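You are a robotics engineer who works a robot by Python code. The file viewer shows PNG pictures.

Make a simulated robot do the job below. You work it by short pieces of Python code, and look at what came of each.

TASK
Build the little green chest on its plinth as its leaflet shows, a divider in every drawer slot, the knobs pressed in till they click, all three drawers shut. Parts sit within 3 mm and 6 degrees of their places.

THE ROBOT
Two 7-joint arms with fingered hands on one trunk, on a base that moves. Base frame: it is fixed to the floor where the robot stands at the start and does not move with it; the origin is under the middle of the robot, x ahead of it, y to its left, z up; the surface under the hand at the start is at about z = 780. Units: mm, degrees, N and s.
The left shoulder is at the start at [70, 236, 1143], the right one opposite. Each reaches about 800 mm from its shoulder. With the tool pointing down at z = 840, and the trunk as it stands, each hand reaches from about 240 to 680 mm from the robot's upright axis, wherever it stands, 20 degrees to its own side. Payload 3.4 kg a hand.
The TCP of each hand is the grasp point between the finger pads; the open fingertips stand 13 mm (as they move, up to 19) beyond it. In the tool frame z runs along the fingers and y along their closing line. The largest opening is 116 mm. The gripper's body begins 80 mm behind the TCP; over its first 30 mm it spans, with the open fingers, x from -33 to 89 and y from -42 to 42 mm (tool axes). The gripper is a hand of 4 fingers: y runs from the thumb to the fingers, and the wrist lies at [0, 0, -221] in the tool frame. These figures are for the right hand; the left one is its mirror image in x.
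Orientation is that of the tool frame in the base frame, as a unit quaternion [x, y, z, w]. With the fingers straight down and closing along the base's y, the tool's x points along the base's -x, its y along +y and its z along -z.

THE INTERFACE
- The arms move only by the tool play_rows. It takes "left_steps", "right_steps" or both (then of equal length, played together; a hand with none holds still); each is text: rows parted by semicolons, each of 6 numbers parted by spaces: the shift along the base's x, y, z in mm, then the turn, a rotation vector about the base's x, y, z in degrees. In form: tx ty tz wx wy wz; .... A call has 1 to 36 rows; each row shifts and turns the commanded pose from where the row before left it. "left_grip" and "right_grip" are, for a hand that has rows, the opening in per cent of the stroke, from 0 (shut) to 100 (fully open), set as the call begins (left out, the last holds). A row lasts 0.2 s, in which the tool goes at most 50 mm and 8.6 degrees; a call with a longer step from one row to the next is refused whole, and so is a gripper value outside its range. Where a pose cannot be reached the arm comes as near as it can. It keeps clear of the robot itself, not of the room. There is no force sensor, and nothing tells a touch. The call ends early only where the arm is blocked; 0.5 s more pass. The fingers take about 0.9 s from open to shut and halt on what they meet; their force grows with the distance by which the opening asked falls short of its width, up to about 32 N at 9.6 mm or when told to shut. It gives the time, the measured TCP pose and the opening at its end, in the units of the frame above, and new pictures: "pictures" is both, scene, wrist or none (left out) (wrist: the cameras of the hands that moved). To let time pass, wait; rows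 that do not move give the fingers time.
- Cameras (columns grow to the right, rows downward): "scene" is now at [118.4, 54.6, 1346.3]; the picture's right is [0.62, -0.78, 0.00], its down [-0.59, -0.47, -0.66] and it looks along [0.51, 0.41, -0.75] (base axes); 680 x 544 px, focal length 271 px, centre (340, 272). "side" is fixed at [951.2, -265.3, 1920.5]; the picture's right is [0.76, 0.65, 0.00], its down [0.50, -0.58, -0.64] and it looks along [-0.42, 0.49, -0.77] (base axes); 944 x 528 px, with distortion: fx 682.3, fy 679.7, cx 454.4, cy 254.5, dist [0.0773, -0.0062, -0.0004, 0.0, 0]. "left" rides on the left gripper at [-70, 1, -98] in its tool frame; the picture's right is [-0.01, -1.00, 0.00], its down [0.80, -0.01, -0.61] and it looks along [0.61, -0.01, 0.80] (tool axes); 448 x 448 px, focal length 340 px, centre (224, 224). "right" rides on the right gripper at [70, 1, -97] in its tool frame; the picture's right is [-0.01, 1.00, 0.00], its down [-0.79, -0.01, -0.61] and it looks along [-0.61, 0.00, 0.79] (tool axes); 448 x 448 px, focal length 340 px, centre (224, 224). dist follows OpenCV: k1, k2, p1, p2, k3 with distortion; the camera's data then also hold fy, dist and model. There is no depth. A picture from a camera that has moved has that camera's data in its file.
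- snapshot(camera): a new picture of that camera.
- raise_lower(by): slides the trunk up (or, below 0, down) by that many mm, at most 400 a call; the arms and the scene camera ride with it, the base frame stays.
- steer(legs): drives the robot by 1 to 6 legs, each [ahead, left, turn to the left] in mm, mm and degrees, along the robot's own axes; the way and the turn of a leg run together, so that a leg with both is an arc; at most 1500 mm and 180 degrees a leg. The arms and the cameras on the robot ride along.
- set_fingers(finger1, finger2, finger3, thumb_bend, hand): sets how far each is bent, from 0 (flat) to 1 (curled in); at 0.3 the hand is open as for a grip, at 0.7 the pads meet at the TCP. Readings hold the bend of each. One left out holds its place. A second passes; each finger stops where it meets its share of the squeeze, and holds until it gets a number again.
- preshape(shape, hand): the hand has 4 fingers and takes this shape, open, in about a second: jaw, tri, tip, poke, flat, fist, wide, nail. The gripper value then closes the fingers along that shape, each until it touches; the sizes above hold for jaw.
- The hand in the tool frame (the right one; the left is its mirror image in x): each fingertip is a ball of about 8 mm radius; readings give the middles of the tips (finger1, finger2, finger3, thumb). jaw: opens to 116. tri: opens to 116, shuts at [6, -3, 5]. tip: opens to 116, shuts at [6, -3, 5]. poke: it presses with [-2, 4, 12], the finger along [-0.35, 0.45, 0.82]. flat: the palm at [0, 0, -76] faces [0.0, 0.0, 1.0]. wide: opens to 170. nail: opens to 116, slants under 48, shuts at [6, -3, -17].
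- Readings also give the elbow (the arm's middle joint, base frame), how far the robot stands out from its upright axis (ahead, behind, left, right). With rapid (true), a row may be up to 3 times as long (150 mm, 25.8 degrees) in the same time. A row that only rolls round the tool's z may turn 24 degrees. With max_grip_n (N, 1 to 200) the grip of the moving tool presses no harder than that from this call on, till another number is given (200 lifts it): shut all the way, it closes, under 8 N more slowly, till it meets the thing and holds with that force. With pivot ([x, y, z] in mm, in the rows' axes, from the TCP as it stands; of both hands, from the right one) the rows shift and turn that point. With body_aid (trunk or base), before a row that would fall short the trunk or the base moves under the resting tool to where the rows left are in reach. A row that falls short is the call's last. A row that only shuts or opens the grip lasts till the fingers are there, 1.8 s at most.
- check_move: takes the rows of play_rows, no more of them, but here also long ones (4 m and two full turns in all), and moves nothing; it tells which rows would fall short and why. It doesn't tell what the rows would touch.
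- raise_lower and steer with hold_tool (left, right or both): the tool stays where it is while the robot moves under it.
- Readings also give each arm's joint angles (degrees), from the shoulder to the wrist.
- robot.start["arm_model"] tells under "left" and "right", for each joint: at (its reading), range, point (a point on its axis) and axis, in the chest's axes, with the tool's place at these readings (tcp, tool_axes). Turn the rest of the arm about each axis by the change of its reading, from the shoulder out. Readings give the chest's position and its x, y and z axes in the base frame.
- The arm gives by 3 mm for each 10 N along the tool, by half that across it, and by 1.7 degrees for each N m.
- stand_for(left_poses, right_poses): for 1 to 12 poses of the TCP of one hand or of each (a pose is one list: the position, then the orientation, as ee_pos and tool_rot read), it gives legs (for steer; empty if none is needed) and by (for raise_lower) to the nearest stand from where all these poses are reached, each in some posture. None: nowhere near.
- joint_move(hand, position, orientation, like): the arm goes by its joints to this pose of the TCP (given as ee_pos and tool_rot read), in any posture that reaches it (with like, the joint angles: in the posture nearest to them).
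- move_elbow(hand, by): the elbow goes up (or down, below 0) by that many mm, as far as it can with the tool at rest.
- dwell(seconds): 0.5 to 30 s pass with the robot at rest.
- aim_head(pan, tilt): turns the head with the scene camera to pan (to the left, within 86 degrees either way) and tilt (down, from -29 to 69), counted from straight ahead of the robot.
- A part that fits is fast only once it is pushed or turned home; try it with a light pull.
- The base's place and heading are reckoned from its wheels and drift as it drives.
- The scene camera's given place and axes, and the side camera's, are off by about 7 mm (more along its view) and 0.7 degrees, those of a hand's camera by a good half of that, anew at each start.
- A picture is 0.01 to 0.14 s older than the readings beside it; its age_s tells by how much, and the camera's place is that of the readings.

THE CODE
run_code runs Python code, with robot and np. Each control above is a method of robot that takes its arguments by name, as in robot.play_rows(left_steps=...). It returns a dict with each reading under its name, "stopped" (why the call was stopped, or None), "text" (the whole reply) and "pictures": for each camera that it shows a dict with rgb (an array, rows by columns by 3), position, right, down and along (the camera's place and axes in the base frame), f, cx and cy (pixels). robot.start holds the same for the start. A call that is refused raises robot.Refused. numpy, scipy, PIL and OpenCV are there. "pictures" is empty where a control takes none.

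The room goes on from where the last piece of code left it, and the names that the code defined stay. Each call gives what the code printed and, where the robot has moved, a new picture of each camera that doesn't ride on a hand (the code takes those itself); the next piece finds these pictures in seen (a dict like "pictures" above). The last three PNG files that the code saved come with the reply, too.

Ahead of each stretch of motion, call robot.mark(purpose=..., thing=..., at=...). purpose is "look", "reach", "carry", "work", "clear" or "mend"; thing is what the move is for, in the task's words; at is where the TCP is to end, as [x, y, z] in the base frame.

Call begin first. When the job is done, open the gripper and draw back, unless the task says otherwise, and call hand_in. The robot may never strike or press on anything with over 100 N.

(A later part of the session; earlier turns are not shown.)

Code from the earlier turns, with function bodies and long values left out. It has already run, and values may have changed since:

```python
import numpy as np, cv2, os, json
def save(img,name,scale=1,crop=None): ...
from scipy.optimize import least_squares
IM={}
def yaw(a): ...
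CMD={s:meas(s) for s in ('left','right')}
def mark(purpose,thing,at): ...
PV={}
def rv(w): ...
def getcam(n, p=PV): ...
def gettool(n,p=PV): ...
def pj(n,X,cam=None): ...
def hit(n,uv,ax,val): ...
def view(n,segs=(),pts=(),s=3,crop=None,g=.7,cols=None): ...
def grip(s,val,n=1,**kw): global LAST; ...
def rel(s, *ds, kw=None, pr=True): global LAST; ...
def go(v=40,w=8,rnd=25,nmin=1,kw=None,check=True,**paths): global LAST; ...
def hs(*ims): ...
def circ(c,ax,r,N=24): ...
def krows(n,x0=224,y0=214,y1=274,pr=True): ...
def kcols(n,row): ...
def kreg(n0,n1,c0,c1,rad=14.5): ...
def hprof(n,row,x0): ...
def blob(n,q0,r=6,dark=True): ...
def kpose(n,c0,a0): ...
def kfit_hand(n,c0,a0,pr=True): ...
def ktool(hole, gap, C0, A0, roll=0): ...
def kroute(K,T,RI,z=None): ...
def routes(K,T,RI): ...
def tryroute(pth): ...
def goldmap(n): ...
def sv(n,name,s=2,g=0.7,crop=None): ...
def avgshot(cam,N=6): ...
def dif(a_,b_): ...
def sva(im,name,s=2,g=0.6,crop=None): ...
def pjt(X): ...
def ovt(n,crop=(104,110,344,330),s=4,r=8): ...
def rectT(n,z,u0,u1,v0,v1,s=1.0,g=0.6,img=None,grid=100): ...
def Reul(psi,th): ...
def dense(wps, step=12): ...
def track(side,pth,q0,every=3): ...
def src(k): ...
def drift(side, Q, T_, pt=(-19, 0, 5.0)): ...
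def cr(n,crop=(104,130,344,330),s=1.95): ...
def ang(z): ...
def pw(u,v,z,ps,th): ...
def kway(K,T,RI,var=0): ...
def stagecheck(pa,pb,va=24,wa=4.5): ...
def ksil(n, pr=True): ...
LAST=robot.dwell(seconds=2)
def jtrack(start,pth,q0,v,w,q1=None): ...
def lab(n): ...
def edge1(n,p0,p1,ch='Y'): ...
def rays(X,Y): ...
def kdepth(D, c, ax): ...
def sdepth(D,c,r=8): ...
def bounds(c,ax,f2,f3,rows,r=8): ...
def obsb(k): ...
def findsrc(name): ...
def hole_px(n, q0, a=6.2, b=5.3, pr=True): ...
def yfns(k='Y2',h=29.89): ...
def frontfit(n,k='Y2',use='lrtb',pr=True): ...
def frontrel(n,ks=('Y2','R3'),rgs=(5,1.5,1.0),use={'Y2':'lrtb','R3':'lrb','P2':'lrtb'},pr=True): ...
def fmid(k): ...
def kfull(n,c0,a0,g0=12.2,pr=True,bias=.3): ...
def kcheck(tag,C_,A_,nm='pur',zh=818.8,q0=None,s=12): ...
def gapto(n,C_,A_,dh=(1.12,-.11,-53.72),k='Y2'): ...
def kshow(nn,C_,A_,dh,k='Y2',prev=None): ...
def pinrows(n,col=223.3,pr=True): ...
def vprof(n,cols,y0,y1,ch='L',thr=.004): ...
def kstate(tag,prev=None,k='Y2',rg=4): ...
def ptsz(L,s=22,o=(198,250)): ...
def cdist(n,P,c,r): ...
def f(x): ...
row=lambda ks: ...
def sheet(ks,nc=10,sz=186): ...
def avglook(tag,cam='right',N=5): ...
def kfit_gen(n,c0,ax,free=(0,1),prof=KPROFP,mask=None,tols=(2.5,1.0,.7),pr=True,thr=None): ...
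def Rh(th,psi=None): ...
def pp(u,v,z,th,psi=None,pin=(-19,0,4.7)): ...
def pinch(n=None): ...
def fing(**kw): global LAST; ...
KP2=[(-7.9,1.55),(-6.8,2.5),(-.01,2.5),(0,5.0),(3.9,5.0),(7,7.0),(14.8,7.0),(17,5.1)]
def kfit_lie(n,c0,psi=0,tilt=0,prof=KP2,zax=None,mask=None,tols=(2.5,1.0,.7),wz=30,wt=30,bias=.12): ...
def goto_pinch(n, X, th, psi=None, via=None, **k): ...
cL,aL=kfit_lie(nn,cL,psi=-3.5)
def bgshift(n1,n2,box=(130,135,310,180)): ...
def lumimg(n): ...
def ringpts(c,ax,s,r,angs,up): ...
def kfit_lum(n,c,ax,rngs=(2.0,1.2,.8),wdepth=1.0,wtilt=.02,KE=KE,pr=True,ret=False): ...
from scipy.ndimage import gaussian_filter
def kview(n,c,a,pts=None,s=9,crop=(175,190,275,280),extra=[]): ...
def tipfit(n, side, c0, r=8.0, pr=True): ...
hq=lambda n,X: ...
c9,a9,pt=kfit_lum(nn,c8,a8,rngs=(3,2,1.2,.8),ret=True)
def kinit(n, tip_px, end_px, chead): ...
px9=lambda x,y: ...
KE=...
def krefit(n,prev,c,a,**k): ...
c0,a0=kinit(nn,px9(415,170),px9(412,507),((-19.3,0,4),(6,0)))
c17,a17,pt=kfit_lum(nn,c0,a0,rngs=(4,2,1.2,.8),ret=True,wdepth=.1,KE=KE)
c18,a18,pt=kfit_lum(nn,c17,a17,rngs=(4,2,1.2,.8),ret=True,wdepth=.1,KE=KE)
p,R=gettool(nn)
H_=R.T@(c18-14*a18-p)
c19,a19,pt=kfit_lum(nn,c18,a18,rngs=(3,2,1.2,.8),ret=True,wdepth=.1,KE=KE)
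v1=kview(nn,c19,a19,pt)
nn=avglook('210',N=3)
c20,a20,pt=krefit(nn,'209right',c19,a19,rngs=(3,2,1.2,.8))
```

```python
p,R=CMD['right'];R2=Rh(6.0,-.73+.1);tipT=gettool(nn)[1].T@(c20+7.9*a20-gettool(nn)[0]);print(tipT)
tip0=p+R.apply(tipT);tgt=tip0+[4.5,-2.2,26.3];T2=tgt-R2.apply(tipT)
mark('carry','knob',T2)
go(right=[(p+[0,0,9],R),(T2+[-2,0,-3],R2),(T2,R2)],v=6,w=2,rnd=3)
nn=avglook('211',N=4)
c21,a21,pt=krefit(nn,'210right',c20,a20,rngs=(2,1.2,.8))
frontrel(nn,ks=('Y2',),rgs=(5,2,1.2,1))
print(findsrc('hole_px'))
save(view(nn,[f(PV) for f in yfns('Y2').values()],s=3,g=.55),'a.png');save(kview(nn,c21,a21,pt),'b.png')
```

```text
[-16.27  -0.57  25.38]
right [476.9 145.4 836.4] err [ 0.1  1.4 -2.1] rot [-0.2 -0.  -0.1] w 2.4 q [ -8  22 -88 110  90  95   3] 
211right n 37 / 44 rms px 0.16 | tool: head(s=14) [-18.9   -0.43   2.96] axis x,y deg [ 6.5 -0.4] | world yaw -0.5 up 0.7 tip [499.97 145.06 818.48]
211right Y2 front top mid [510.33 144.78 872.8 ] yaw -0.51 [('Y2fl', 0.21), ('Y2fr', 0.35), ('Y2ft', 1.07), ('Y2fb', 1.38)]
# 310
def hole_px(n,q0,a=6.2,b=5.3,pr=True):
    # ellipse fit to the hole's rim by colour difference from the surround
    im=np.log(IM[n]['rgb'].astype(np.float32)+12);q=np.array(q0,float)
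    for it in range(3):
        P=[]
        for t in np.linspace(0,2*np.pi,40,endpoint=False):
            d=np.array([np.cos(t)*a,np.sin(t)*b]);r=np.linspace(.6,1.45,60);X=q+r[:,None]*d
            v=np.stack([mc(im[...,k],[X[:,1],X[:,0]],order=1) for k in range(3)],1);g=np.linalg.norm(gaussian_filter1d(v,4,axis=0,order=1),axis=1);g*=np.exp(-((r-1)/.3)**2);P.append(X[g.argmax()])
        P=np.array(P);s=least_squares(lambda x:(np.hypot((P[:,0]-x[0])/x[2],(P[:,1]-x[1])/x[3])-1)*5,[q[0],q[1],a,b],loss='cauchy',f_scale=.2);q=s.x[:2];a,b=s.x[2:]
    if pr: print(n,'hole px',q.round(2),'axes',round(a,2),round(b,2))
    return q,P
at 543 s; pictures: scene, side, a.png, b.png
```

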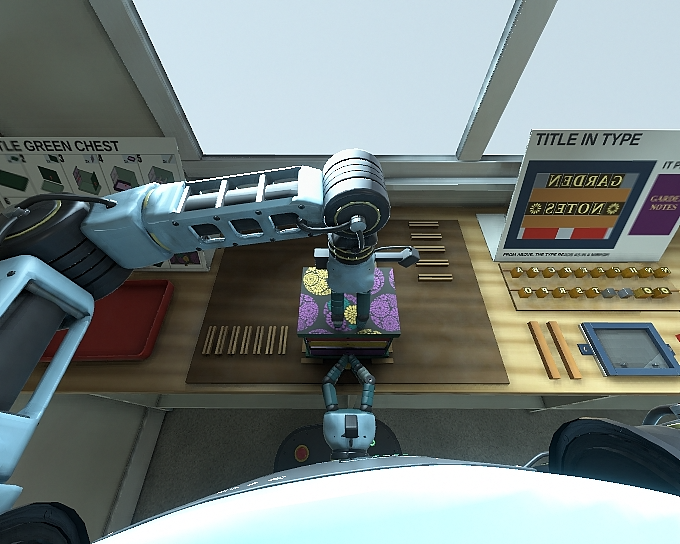

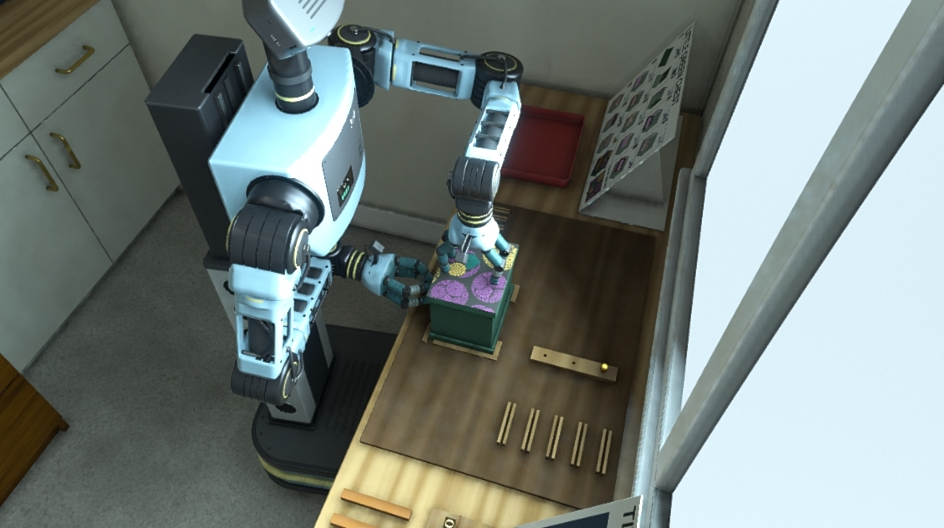

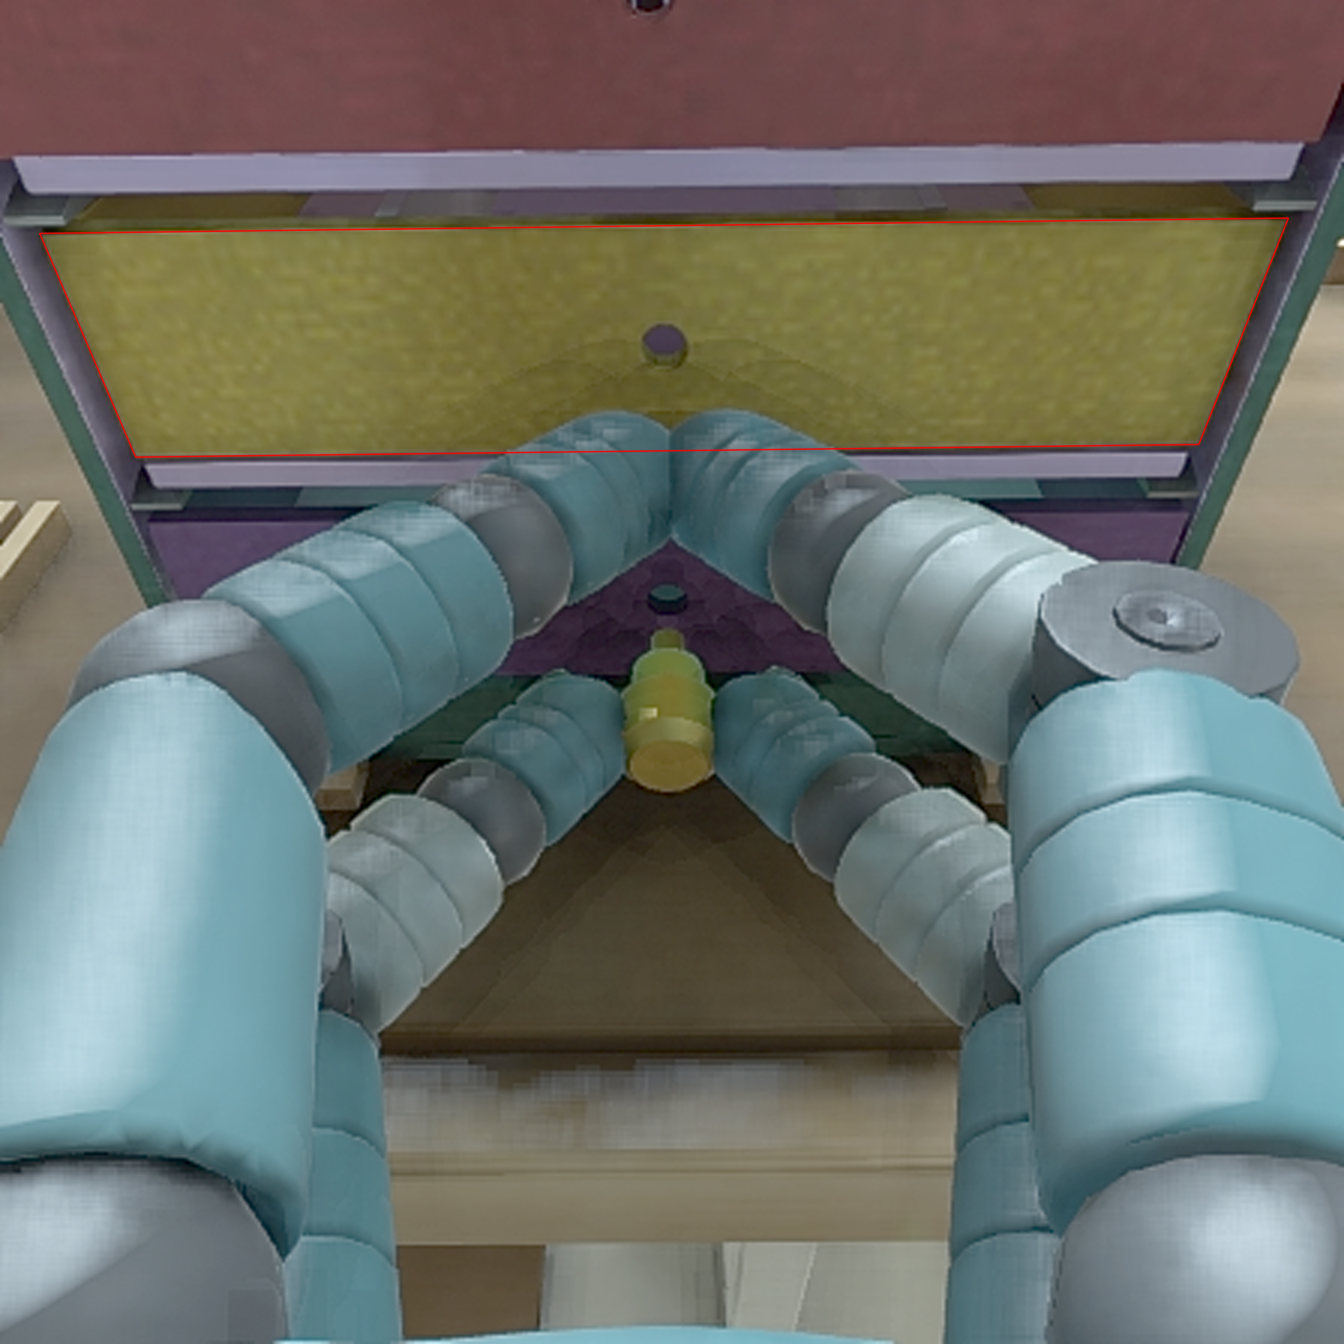

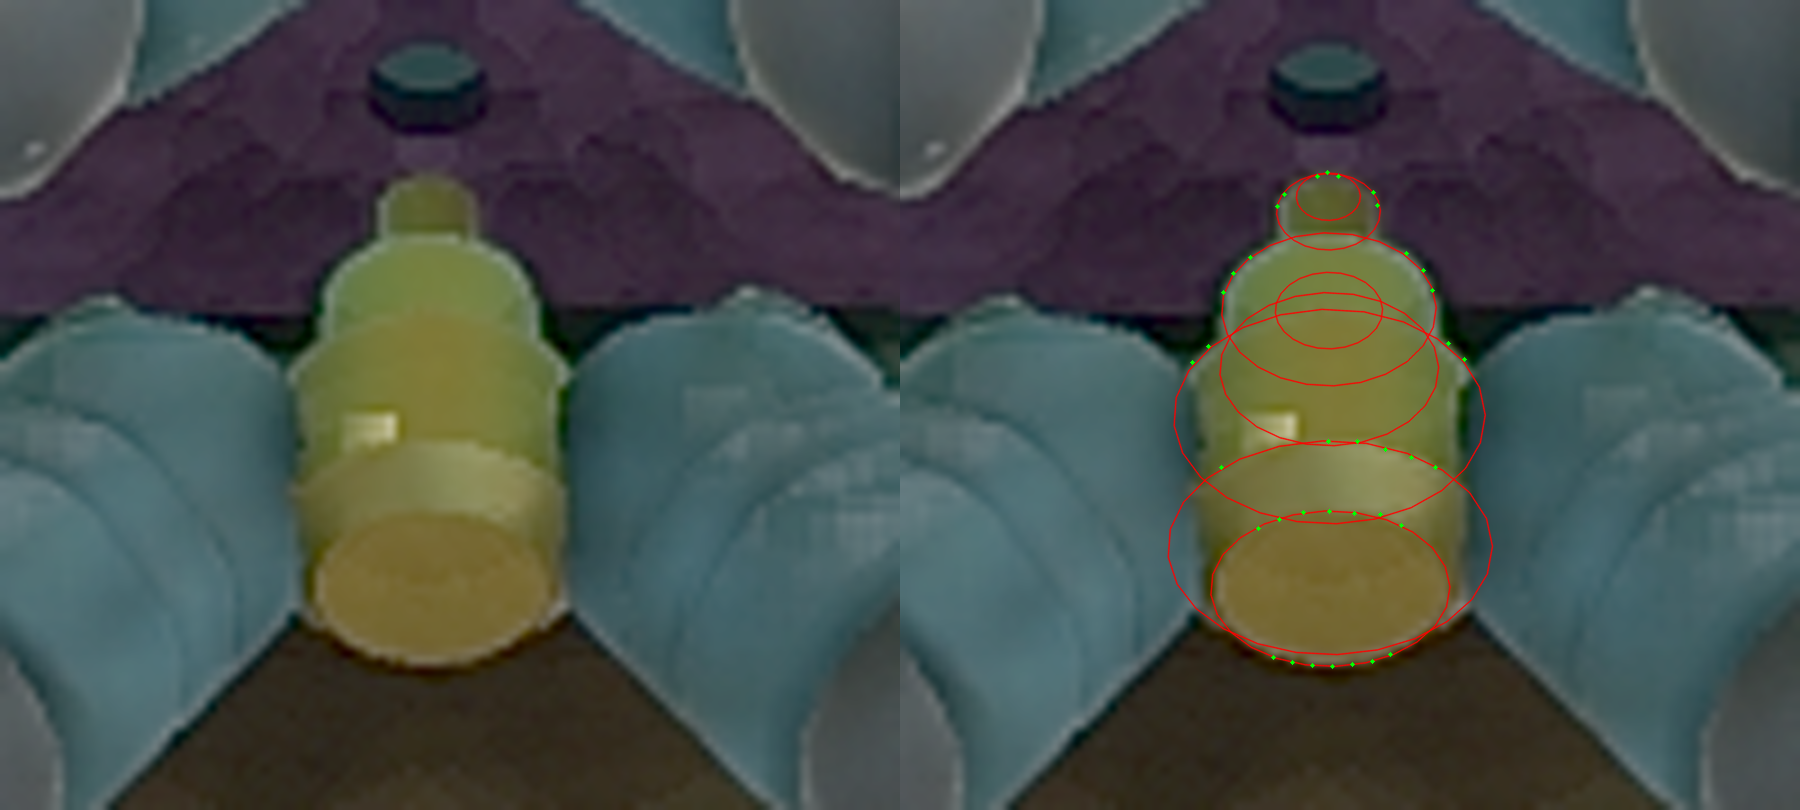

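```python
def holefit(n,X,r=2.9,pr=False):
    q0=pj(n,X);a_=np.linalg.norm(pj(n,X+[0,r,0])-q0);b_=np.linalg.norm(pj(n,X+[0,0,r])-q0)
    im=np.log(IM[n]['rgb'].astype(np.float32)+12);y0,x0=int(q0[1]),int(q0[0]);sub=im[max(y0-16,0):y0+17,x0-16:x0+17];D=np.linalg.norm(sub-np.median(sub.reshape(-1,3),0),axis=2)
    D=gaussian_filter(D,3);j,i=np.unravel_index(D.argmax(),D.shape);q0=np.array([x0-16+i,max(y0-16,0)+j],float)
    q,P=hole_px(n,q0,a_,b_,pr=pr);return q,P
def sidepts(n,A,B,N=8,rg=4,ch='RB'):
    # edge points along the projected segment A-B (searched along the rows)
    out=[]
    for t in np.linspace(0,1,N):
        q=pj(n,A+(B-A)*t)
        if 5<q[0]<442 and 3<q[1]<444: out.append(edge1(n,q-[rg,0],q+[rg,0],ch))
    return np.array(out)
YH=np.array([510.8,144.3,858.0]);WY=np.linalg.norm(np.subtract(*yfns('Y2')['Y2ft'](PV)));print('yellow width',WY)
EV=yaw(-.6).apply([0,1,0]);EU=yaw(-.6).apply([1,0,0])
def chestcam(n,YH=YH,zr=(-14,12),pr=True):
    # shift of this picture's camera so that the yellow front (side edges, hole) sits at its model place
    for i in range(6): PV[f'i_{n}_{i}']=0.
    qy,_=holefit(n,YH);E=[]
    for rg in (6,2):
        E=[sidepts(n,YH+sg*EV*WY/2+[0,0,zr[0]],YH+sg*EV*WY/2+[0,0,zr[1]],rg=rg) for sg in (1,-1)]
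        def f(x):
            o,R=getcam(n);cam=(o+x,R);r_=list(pj(n,YH,cam)-qy)
            for sg,P in zip((1,-1),E):
                if len(P):
                    A,B=pj(n,YH+sg*EV*WY/2+[0,0,-15],cam),pj(n,YH+sg*EV*WY/2+[0,0,12],cam);t=(B-A)/np.linalg.norm(B-A);r_+=list(((P-A)@[-t[1],t[0]])*.5)
            return np.array(r_)
        s_=least_squares(f,np.zeros(3),loss='soft_l1',f_scale=.3)
        for i in range(3): PV[f'i_{n}_{i}']+=s_.x[i]
    if pr: print(n,'shift',np.round([PV[f'i_{n}_{i}'] for i in range(3)],2),[len(e) for e in E],'rms',np.sqrt(np.mean(s_.fun**2)).round(2))
ns=['181right','182right','186right','190right','193right','194right','199right','207right','211right'];PH0=np.array([505.5,144.3,819.6]);QP={}
for k in ns:
    chestcam(k);QP[k]=holefit(k,PH0)[0]
s_=least_squares(lambda X:np.concatenate([pj(k,X)-QP[k] for k in ns]),PH0);PH=s_.x;print('purple hole',PH.round(2),s_.fun.reshape(-1,2).round(2).T)
for k,(c_,a_) in (('194right',(cL,Reul(-4,0).apply([0,0,1]))),('199right',(c9,a9)),('207right',(c17,a17))): kfit_lum(k,c_,a_,rngs=(4,2,1.2,.8),wdepth=.02,KE=KE)
c21,a21=kfit_lum('211right',c21,a21,rngs=(3,1.2,.8),wdepth=.02,KE=KE)
for k in ('181right','182right'): kfit_gen(k,[496,144,805.2],[0,0,1],prof=KP2)
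```

```text
yellow width 144.70000000000002
181right shift [-0.23 -0.72 -0.86] [8, 8] rms 0.14
182right shift [ 0.35 -0.64  0.03] [0, 1] rms 0.0
186right shift [ 0.26 -0.65 -0.53] [8, 7] rms 0.11
190right shift [-0.1  -0.75 -0.48] [8, 8] rms 0.11
193right shift [-0.07  0.28 -0.47] [8, 8] rms 0.13
194right shift [-0.51 -1.04 -0.09] [3, 8] rms 0.16
199right shift [ 0.46 -1.12 -0.87] [6, 4] rms 0.09
207right shift [ 1.36 -1.35 -0.07] [8, 5] rms 0.22
211right shift [ 1.09 -0.55 -0.41] [8, 8] rms 0.09
purple hole [ 738.71  139.16 1242.4 ] [[   -31.79     94.03   -117.83    -43.68    -54.89   -440.26    237.93    193.11    -35.79]
 [-20100.45  13757.26  77583.17 -12534.13 -20703.76 -11228.27 -12365.7  -10842.55  -6001.36]]
194right n 44 / 44 rms px 0.21 | tool: head(s=14) [-20.63  -0.17   4.19] axis x,y deg [ 6.7 -0.6] | world yaw -3.8 up 0.9 tip [497.26 143.21 795.14]
199right n 44 / 44 rms px 0.17 | tool: head(s=14) [-19.41  -0.27   4.47] axis x,y deg [7.1 0.2] | world yaw 1.8 up 1.3 tip [497.65 144.52 794.69]
207right n 44 / 44 rms px 0.15 | tool: head(s=14) [-19.98  -0.79   5.21] axis x,y deg [ 7.1 -1.2] | world yaw 3.1 up 1.2 tip [496.14 146.31 795.09]
211right n 37 / 44 rms px 0.15 | tool: head(s=14) [-18.9   -0.42   2.96] axis x,y deg [ 6.5 -0.4] | world yaw -0.5 up 0.7 tip [501.05 144.51 818.07]
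181right shoulder [496.4 143.6 805.2] 199 res -0.13 0.24
182right shoulder [496.18 143.76 805.2 ] 248 res -0.12 0.24
at 543 s; pictures: none, as the robot has not moved
```

```python
def holefit2(n,X,r=2.9):
    q0=pj(n,X);a_=np.linalg.norm(pj(n,X+[0,r,0])-q0);b_=np.linalg.norm(pj(n,X+[0,0,r])-q0)
    im=IM[n]['rgb'].astype(np.float32);y0,x0=int(q0[1]),int(q0[0]);sub=im[y0-9:y0+10,x0-9:x0+10];D=gaussian_filter(-np.log(sub[...,0]+10),2.5);j,i=np.unravel_index(D.argmax(),D.shape)
    return hole_px(n,np.array([x0-9+i,y0-9+j],float),a_,b_,pr=False)
for k in ns: QP[k]=holefit2(k,PH0)[0];print(k,QP[k].round(2),pj(k,PH0).round(1),hit(k,QP[k],'u',505.5).round(2))
ns2=[k for k in ns if k!='182right']
s_=least_squares(lambda X:np.concatenate([pj(k,X)-QP[k] for k in ns2]),PH0,loss='soft_l1',f_scale=.3);PH=s_.x;print('purple hole',PH.round(2),s_.fun.reshape(-1,2).round(2).T)
for k in ('181right','186right','193right','211right'):
    E=[sidepts(k,PH+sg*EV*WY/2+[0,0,6],PH+sg*EV*WY/2+[0,0,12],N=4,rg=4,ch='L') for sg in (1,-1)]
    print(k,[(u,np.round([np.mean([hit(k,q,'u',u)[1] for q in e]) for e in E],2)) for u in (505,506,507)])
save(hs(*[view(k,circ(PH,[1,0,0],2.9),s=12,crop=np.r_[QP[k]-15,QP[k]+15],g=.5) for k in ('181right','186right','194right','211right')]),'a.png')
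```

```text
181right [222.87 220.31] [222.8 223. ] [505.5  144.24 821.24]
182right [219.3  178.62] [219.7 181.7] [505.5  144.43 821.03]
186right [   219.86 -94310.86] [220.3 139.9] [ 505.5   140.87 1026.37]
190right [222.81 175.18] [223.2 177.7] [505.5  144.47 820.97]
193right [223.3  181.27] [223.7 184. ] [505.5  144.48 821.09]
194right [216.93 152.61] [217.7 155. ] [505.5  144.57 820.76]
199right [223.56 148.77] [223.6 151.1] [505.5  144.3  820.66]
207right [224.7  148.33] [225.4 150.5] [505.5  144.56 820.62]
211right [222.13 199.71] [222.4 202.1] [505.5  144.4  820.97]
purple hole [506.88 144.45 819.89] [[   -0.49     0.1      0.03     0.05     0.14    -0.24     0.4     -0.12]
 [   -0.06 94448.48     0.04     0.19     0.      -0.17    -0.25    -0.11]]
181right [(505, array([216.04,  72.63])), (506, array([216.73,  71.93])), (507, array([217.43,  71.23]))]
186right [(505, array([215.76,  72.87])), (506, array([216.31,  72.32])), (507, array([216.87,  71.77]))]
193right [(505, array([216.24,  72.38])), (506, array([216.87,  71.74])), (507, array([217.49,  71.1 ]))]
211right [(505, array([215.86,  72.48])), (506, array([216.48,  71.85])), (507, array([217.1 ,  71.22]))]
Traceback (most recent call last):
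  File "code375", line 11, in <module>
    save(hs(*[view(k,circ(PH,[1,0,0],2.9),s=12,crop=np.r_[QP[k]-15,QP[k]+15],g=.5) for k in ('181right','186right','194right','211right')]),'a.png')
              ~~~~^^^^^^^^^^^^^^^^^^^^^^^^^^^^^^^^^^^^^^^^^^^^^^^^^^^^^^^^^^^^^^^^
  File "code17", line 110, in view
    im=np.ascontiguousarray(cv2.resize(im,None,fx=s,fy=s,interpolation=cv2.INTER_CUBIC))
                            ~~~~~~~~~~^^^^^^^^^^^^^^^^^^^^^^^^^^^^^^^^^^^^^^^^^^^^^^^^^
cv2.error: OpenCV(4.12.0) /io/opencv/modules/imgproc/src/resize.cpp:4208: error: (-215:Assertion failed) !ssize.empty() in function 'resize'
at 543 s; pictures: none, as the robot has not moved
```

```python
PH=np.array([506.4,144.45,820.25])
mark('work','knob',CMD['right'][0]+[17,0,2.5])
rel('right',(1.2,0,1.5),(1.5,0,.9),(1.0,0,0))
def kstep(tag,prev,c,a,Hh,N=3,show_=True,YH_=None):
    n=avglook(tag,N=N);chestcam(n,pr=False) if YH_ is None else None
    c_,a_,pt=krefit(n,prev,c,a,rngs=(2,1.2,.8),wdepth=.5)
    p,R=gettool(n);print('   pinch',pinch(n).round(2),'cmd pinch',(CMD['right'][0]+CMD['right'][1].apply([-19,0,4.7])).round(2),'hole - tip',(Hh-c_-7.9*a_).round(2),'tips',LAST['right_fingertips'][1:3])
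    if show_: save(np.vstack([hs(view(prev,s=9,crop=(175,190,275,280),g=.5),view(n,s=9,crop=(175,190,275,280),g=.5)),kview(n,c_,a_,pt,extra=circ(Hh,[1,0,0],2.9))]),'b.png')
    return n,c_,a_
nn,cK,aK=kstep('212','211right',c21,a21,PH)
```

```text
right [480.3 145.8 839.7] err [-0.1  1.9 -1.2] rot [-0.1 -0.1 -0.2] w 2.4 q [ -8  22 -87 110  90  95   3] 
212right n 37 / 44 rms px 0.22 | tool: head(s=14) [-18.85  -0.42   2.94] axis x,y deg [ 6.7 -0.4] | world yaw -0.4 up 0.8 tip [504.06 144.56 827.69]
   pinch [483.9  144.26 827.05] cmd pinch [483.11 143.92 821.54] hole - tip [ 2.34 -0.11 -7.44] tips [[-19.3, 12.5, 4.7], [-18.8, -12.4, 4.3]]
at 546 s; pictures: scene, side, b.png
```

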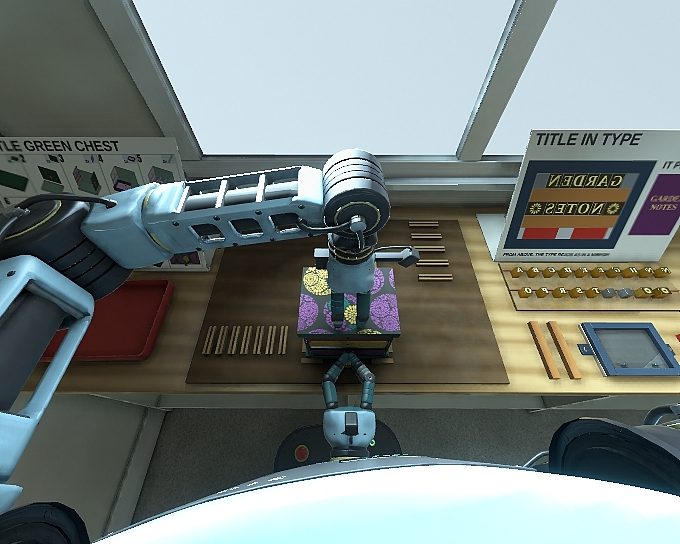

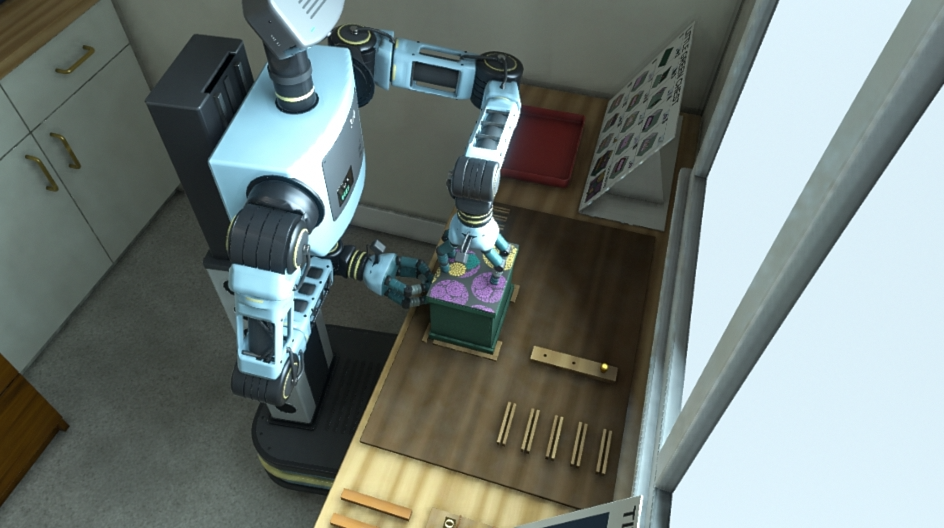

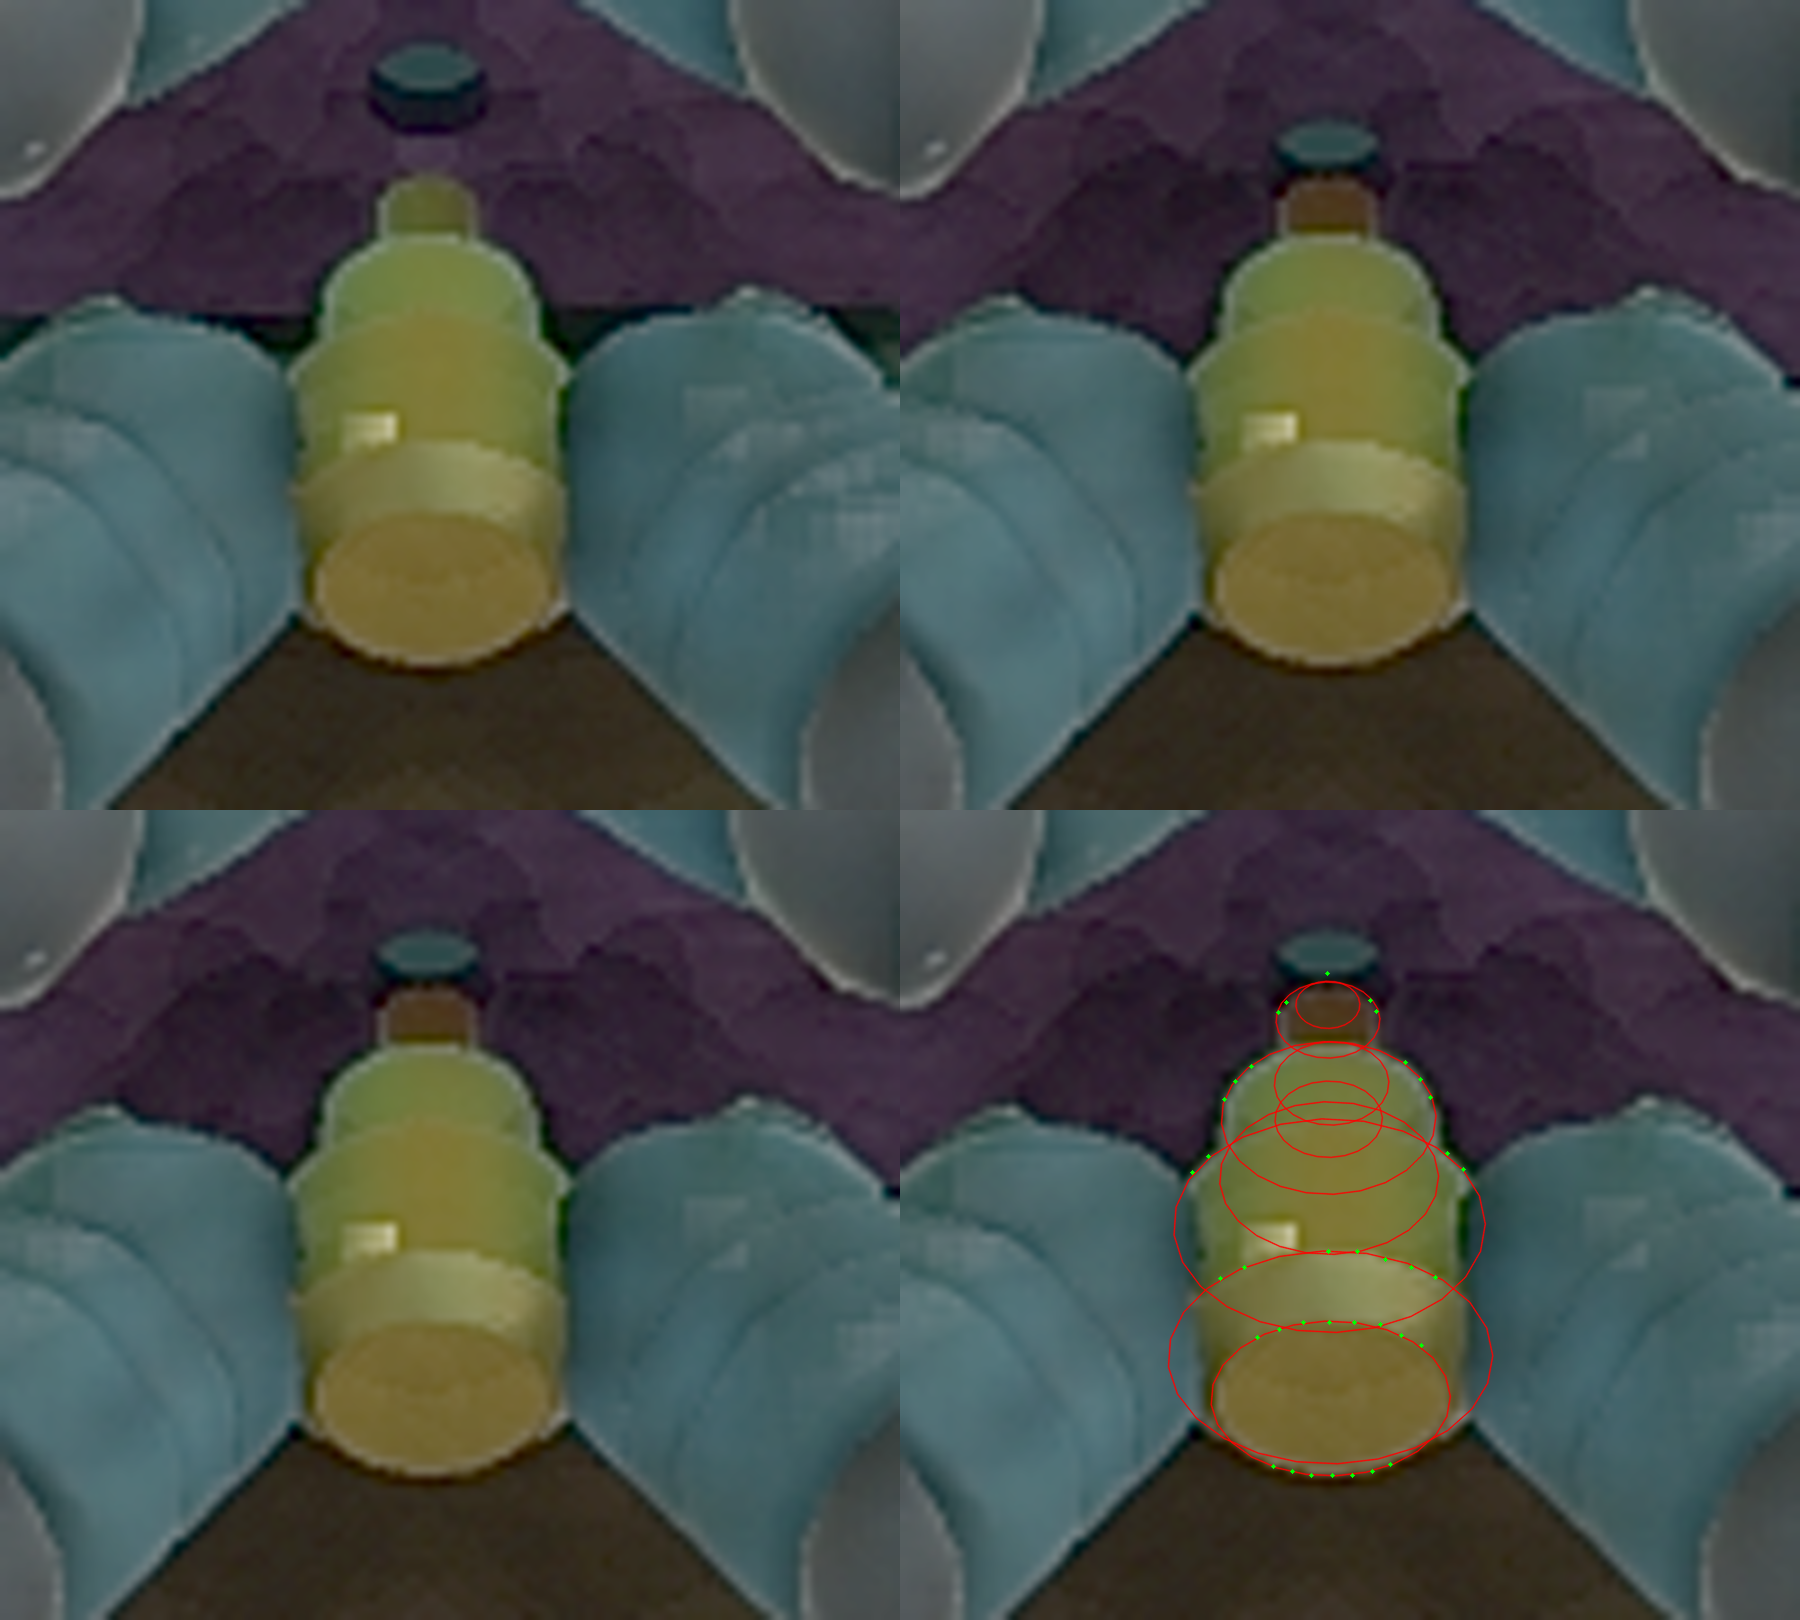

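```python
def botpts(n,zb,YH=YH,vs=(-66,-60,-54,-48,48,54,60,66),rg=4):
    out=[]
    for v_ in vs:
        q=pj(n,YH+EV*v_+[0,0,zb])
        if 3<q[0]<444 and rg<q[1]<440: out.append(edge1(n,q-[0,rg],q+[0,rg],'RB'))
    return np.array(out)
for k in ('181right','186right','190right','193right','211right'):
    P=botpts(k,-15.5);print(k,np.round([hit(k,q,'u',YH[0]+np.tan(np.radians(.6))*(hit(k,q,'u',YH[0])[1]-YH[1]))[2]-YH[2] for q in P],2))
def chestcam2(n,zb,YH=YH,zr=(-13,12),pr=True):
    for i in range(6): PV[f'i_{n}_{i}']=0.
    for rg in (6,2.5):
        E=[sidepts(n,YH+sg*EV*WY/2+[0,0,zr[0]],YH+sg*EV*WY/2+[0,0,zr[1]],rg=rg) for sg in (1,-1)];B_=botpts(n,zb,YH,rg=rg)
        L_=[(YH+sg*EV*WY/2+[0,0,-15],YH+sg*EV*WY/2+[0,0,12],P) for sg,P in zip((1,-1),E)]+[(YH+EV*70+[0,0,zb],YH-EV*70+[0,0,zb],B_)]
        def f(x):
            o,R=getcam(n);cam=(o+x,R);r_=[]
            for A,B,P in L_:
                if len(P): A,B=pj(n,A,cam),pj(n,B,cam);t=(B-A)/np.linalg.norm(B-A);r_+=list((P-A)@[-t[1],t[0]])
            return np.array(r_)
        s_=least_squares(f,np.zeros(3),loss='soft_l1',f_scale=.3)
        for i in range(3): PV[f'i_{n}_{i}']+=s_.x[i]
    if pr: print(n,'shift',np.round([PV[f'i_{n}_{i}'] for i in range(3)],2),[len(e) for e in E],len(B_),'rms',np.sqrt(np.mean(s_.fun**2)).round(2))
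```

```text
181right [-15.4  -15.37 -15.42 -15.62 -15.82 -15.2  -15.87 -15.79]
186right [-15.14 -15.18 -15.62 -15.48 -15.18 -15.06 -15.12 -15.22]
190right [-15.45 -15.43 -15.43 -15.34 -15.68 -15.63 -15.61 -15.54]
193right [-15.13 -15.19 -14.96 -14.98 -15.24 -15.37 -15.5  -15.28]
211right [-15.45 -15.22 -15.62 -15.59 -15.55 -15.57 -15.59 -15.59]
at 546 s; pictures: none, as the robot has not moved
```

```python
ZB=-15.45
def kinfo(n,prev,c,a,Hh,show_=True,loc=None):
    (loc or (lambda n:chestcam2(n,ZB,pr=False)))(n)
    c_,a_,pt=krefit(n,prev,c,a,rngs=(2,1.2,.8),wdepth=.5)
    cp=CMD['right'][0]+CMD['right'][1].apply([-19,0,4.7]);print('   pinch',pinch(n).round(2),'pinch-cmd',(pinch(n)-cp).round(2),'hole - tip',(Hh-c_-7.9*a_).round(2),'tips',LAST['right_fingertips'][1:3])
    if show_: save(np.vstack([hs(view(prev,s=9,crop=(175,190,275,280),g=.5),view(n,s=9,crop=(175,190,275,280),g=.5)),kview(n,c_,a_,pt,extra=circ(Hh,[1,0,0],2.9))]),'b.png')
    return n,c_,a_
def kstep(tag,prev,c,a,Hh,N=3,**k): return kinfo(avglook(tag,N=N),prev,c,a,Hh,**k)
nn,cK,aK=kinfo('212right','211right',c21,a21,PH)
```

```text
212right n 37 / 44 rms px 0.22 | tool: head(s=14) [-18.85  -0.42   2.94] axis x,y deg [ 6.7 -0.4] | world yaw -0.4 up 0.8 tip [504.03 144.46 820.71]
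   pinch [483.86 144.16 820.07] pinch-cmd [ 0.75  0.24 -1.47] hole - tip [ 2.37 -0.01 -0.46] tips [[-19.3, 12.5, 4.7], [-18.8, -12.4, 4.3]]
at 546 s; pictures: b.png
```

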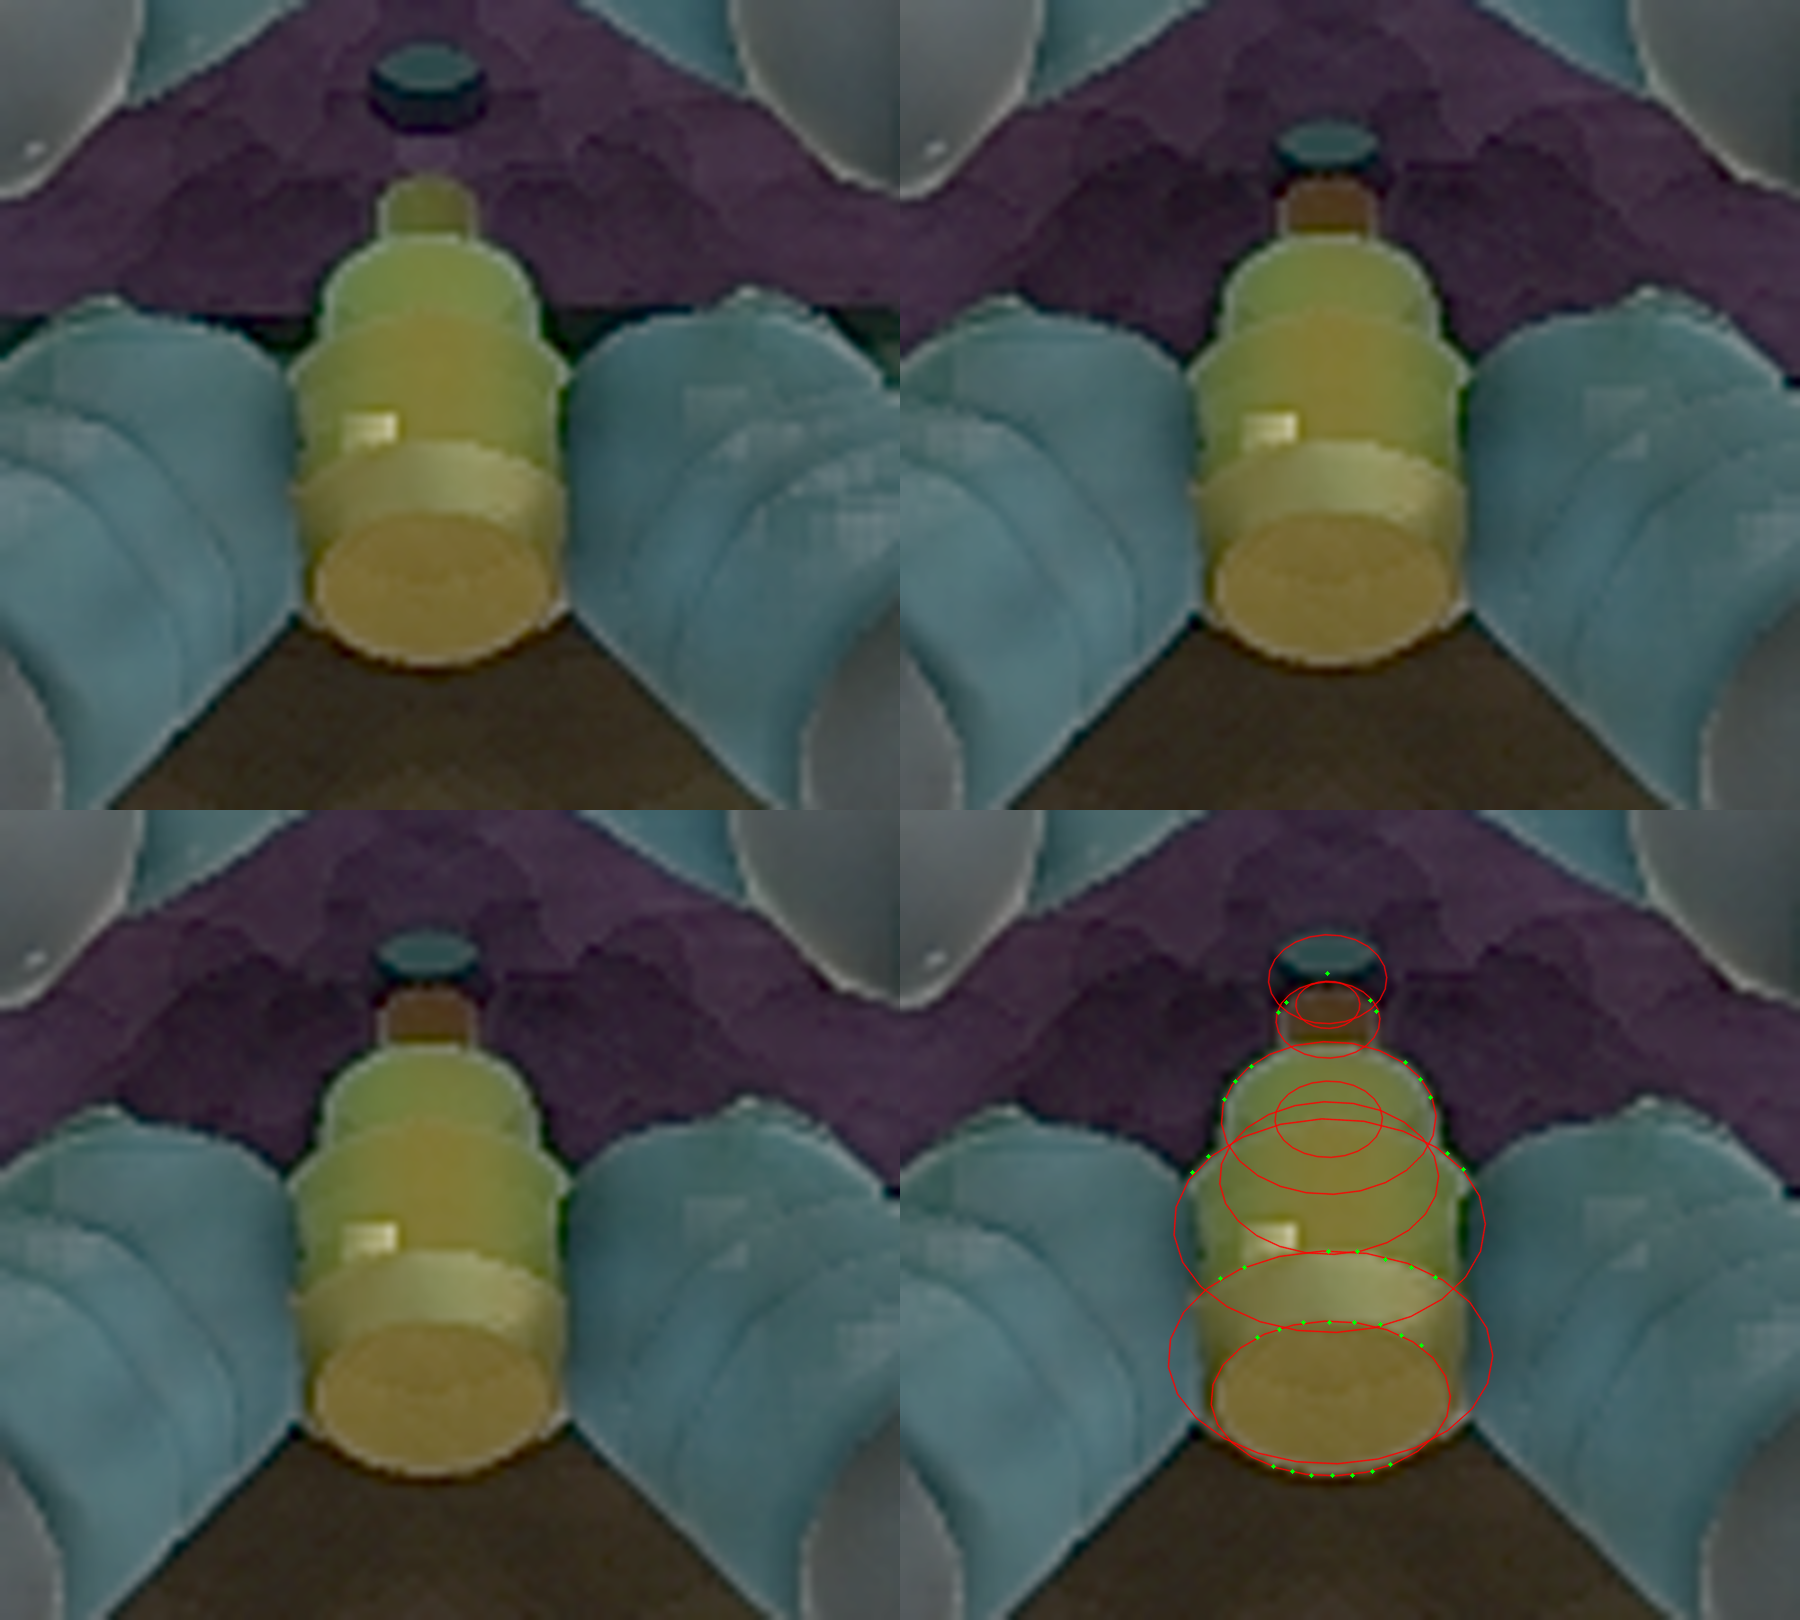

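```python
rel('right',(1.3,0,0),(1.4,0,0),(1.3,0,0))
nn,cK,aK=kstep('213',nn,cK,aK,PH)
def purple_u(n,z=None,vs=(-68,-64,-60,60,64,68),u0=506.4,zt=14.6):
    out=[]
    for v_ in vs:
        X=np.array([u0,144.45,820.25+zt])+EV*v_;q=pj(n,X);e=edge1(n,q-[0,4],q+[0,4],'L');out.append(hit(n,e,'z',X[2])[0]-EV[0]*v_)
    return np.round(out,2)
for k in ('211right','212right',nn): print(k,purple_u(k))
save(hs(view('212right',s=6,crop=(30,140,130,215),g=.5),view(nn,s=6,crop=(30,140,130,215),g=.5)),'a.png')
```

```text
right [485.4 143.2 840.7] err [ 1.  -0.7 -0.2] rot [-0.1 -0.1 -0.2] w 1.9 q [ -7  23 -87 111  90  95   3] 
213right n 30 / 44 rms px 0.33 | tool: head(s=14) [-18.87  -1.72   2.27] axis x,y deg [8.5 3.9] | world yaw -4.8 up 2.7 tip [507.82 143.49 822.09]
   pinch [488.39 143.58 820.69] pinch-cmd [ 1.28 -0.34 -0.85] hole - tip [-1.42  0.96 -1.84] tips [[-18.6, 10.2, 4.0], [-19.3, -10.8, 4.4]]
211right [506.72 506.75 506.68 506.76 506.79 506.79]
212right [506.98 507.08 507.05 506.98 507.02 507.05]
213right [506.56 507.38 507.38 508.15 507.95 507.98]
at 552 s; pictures: scene, side, b.png, a.png
```

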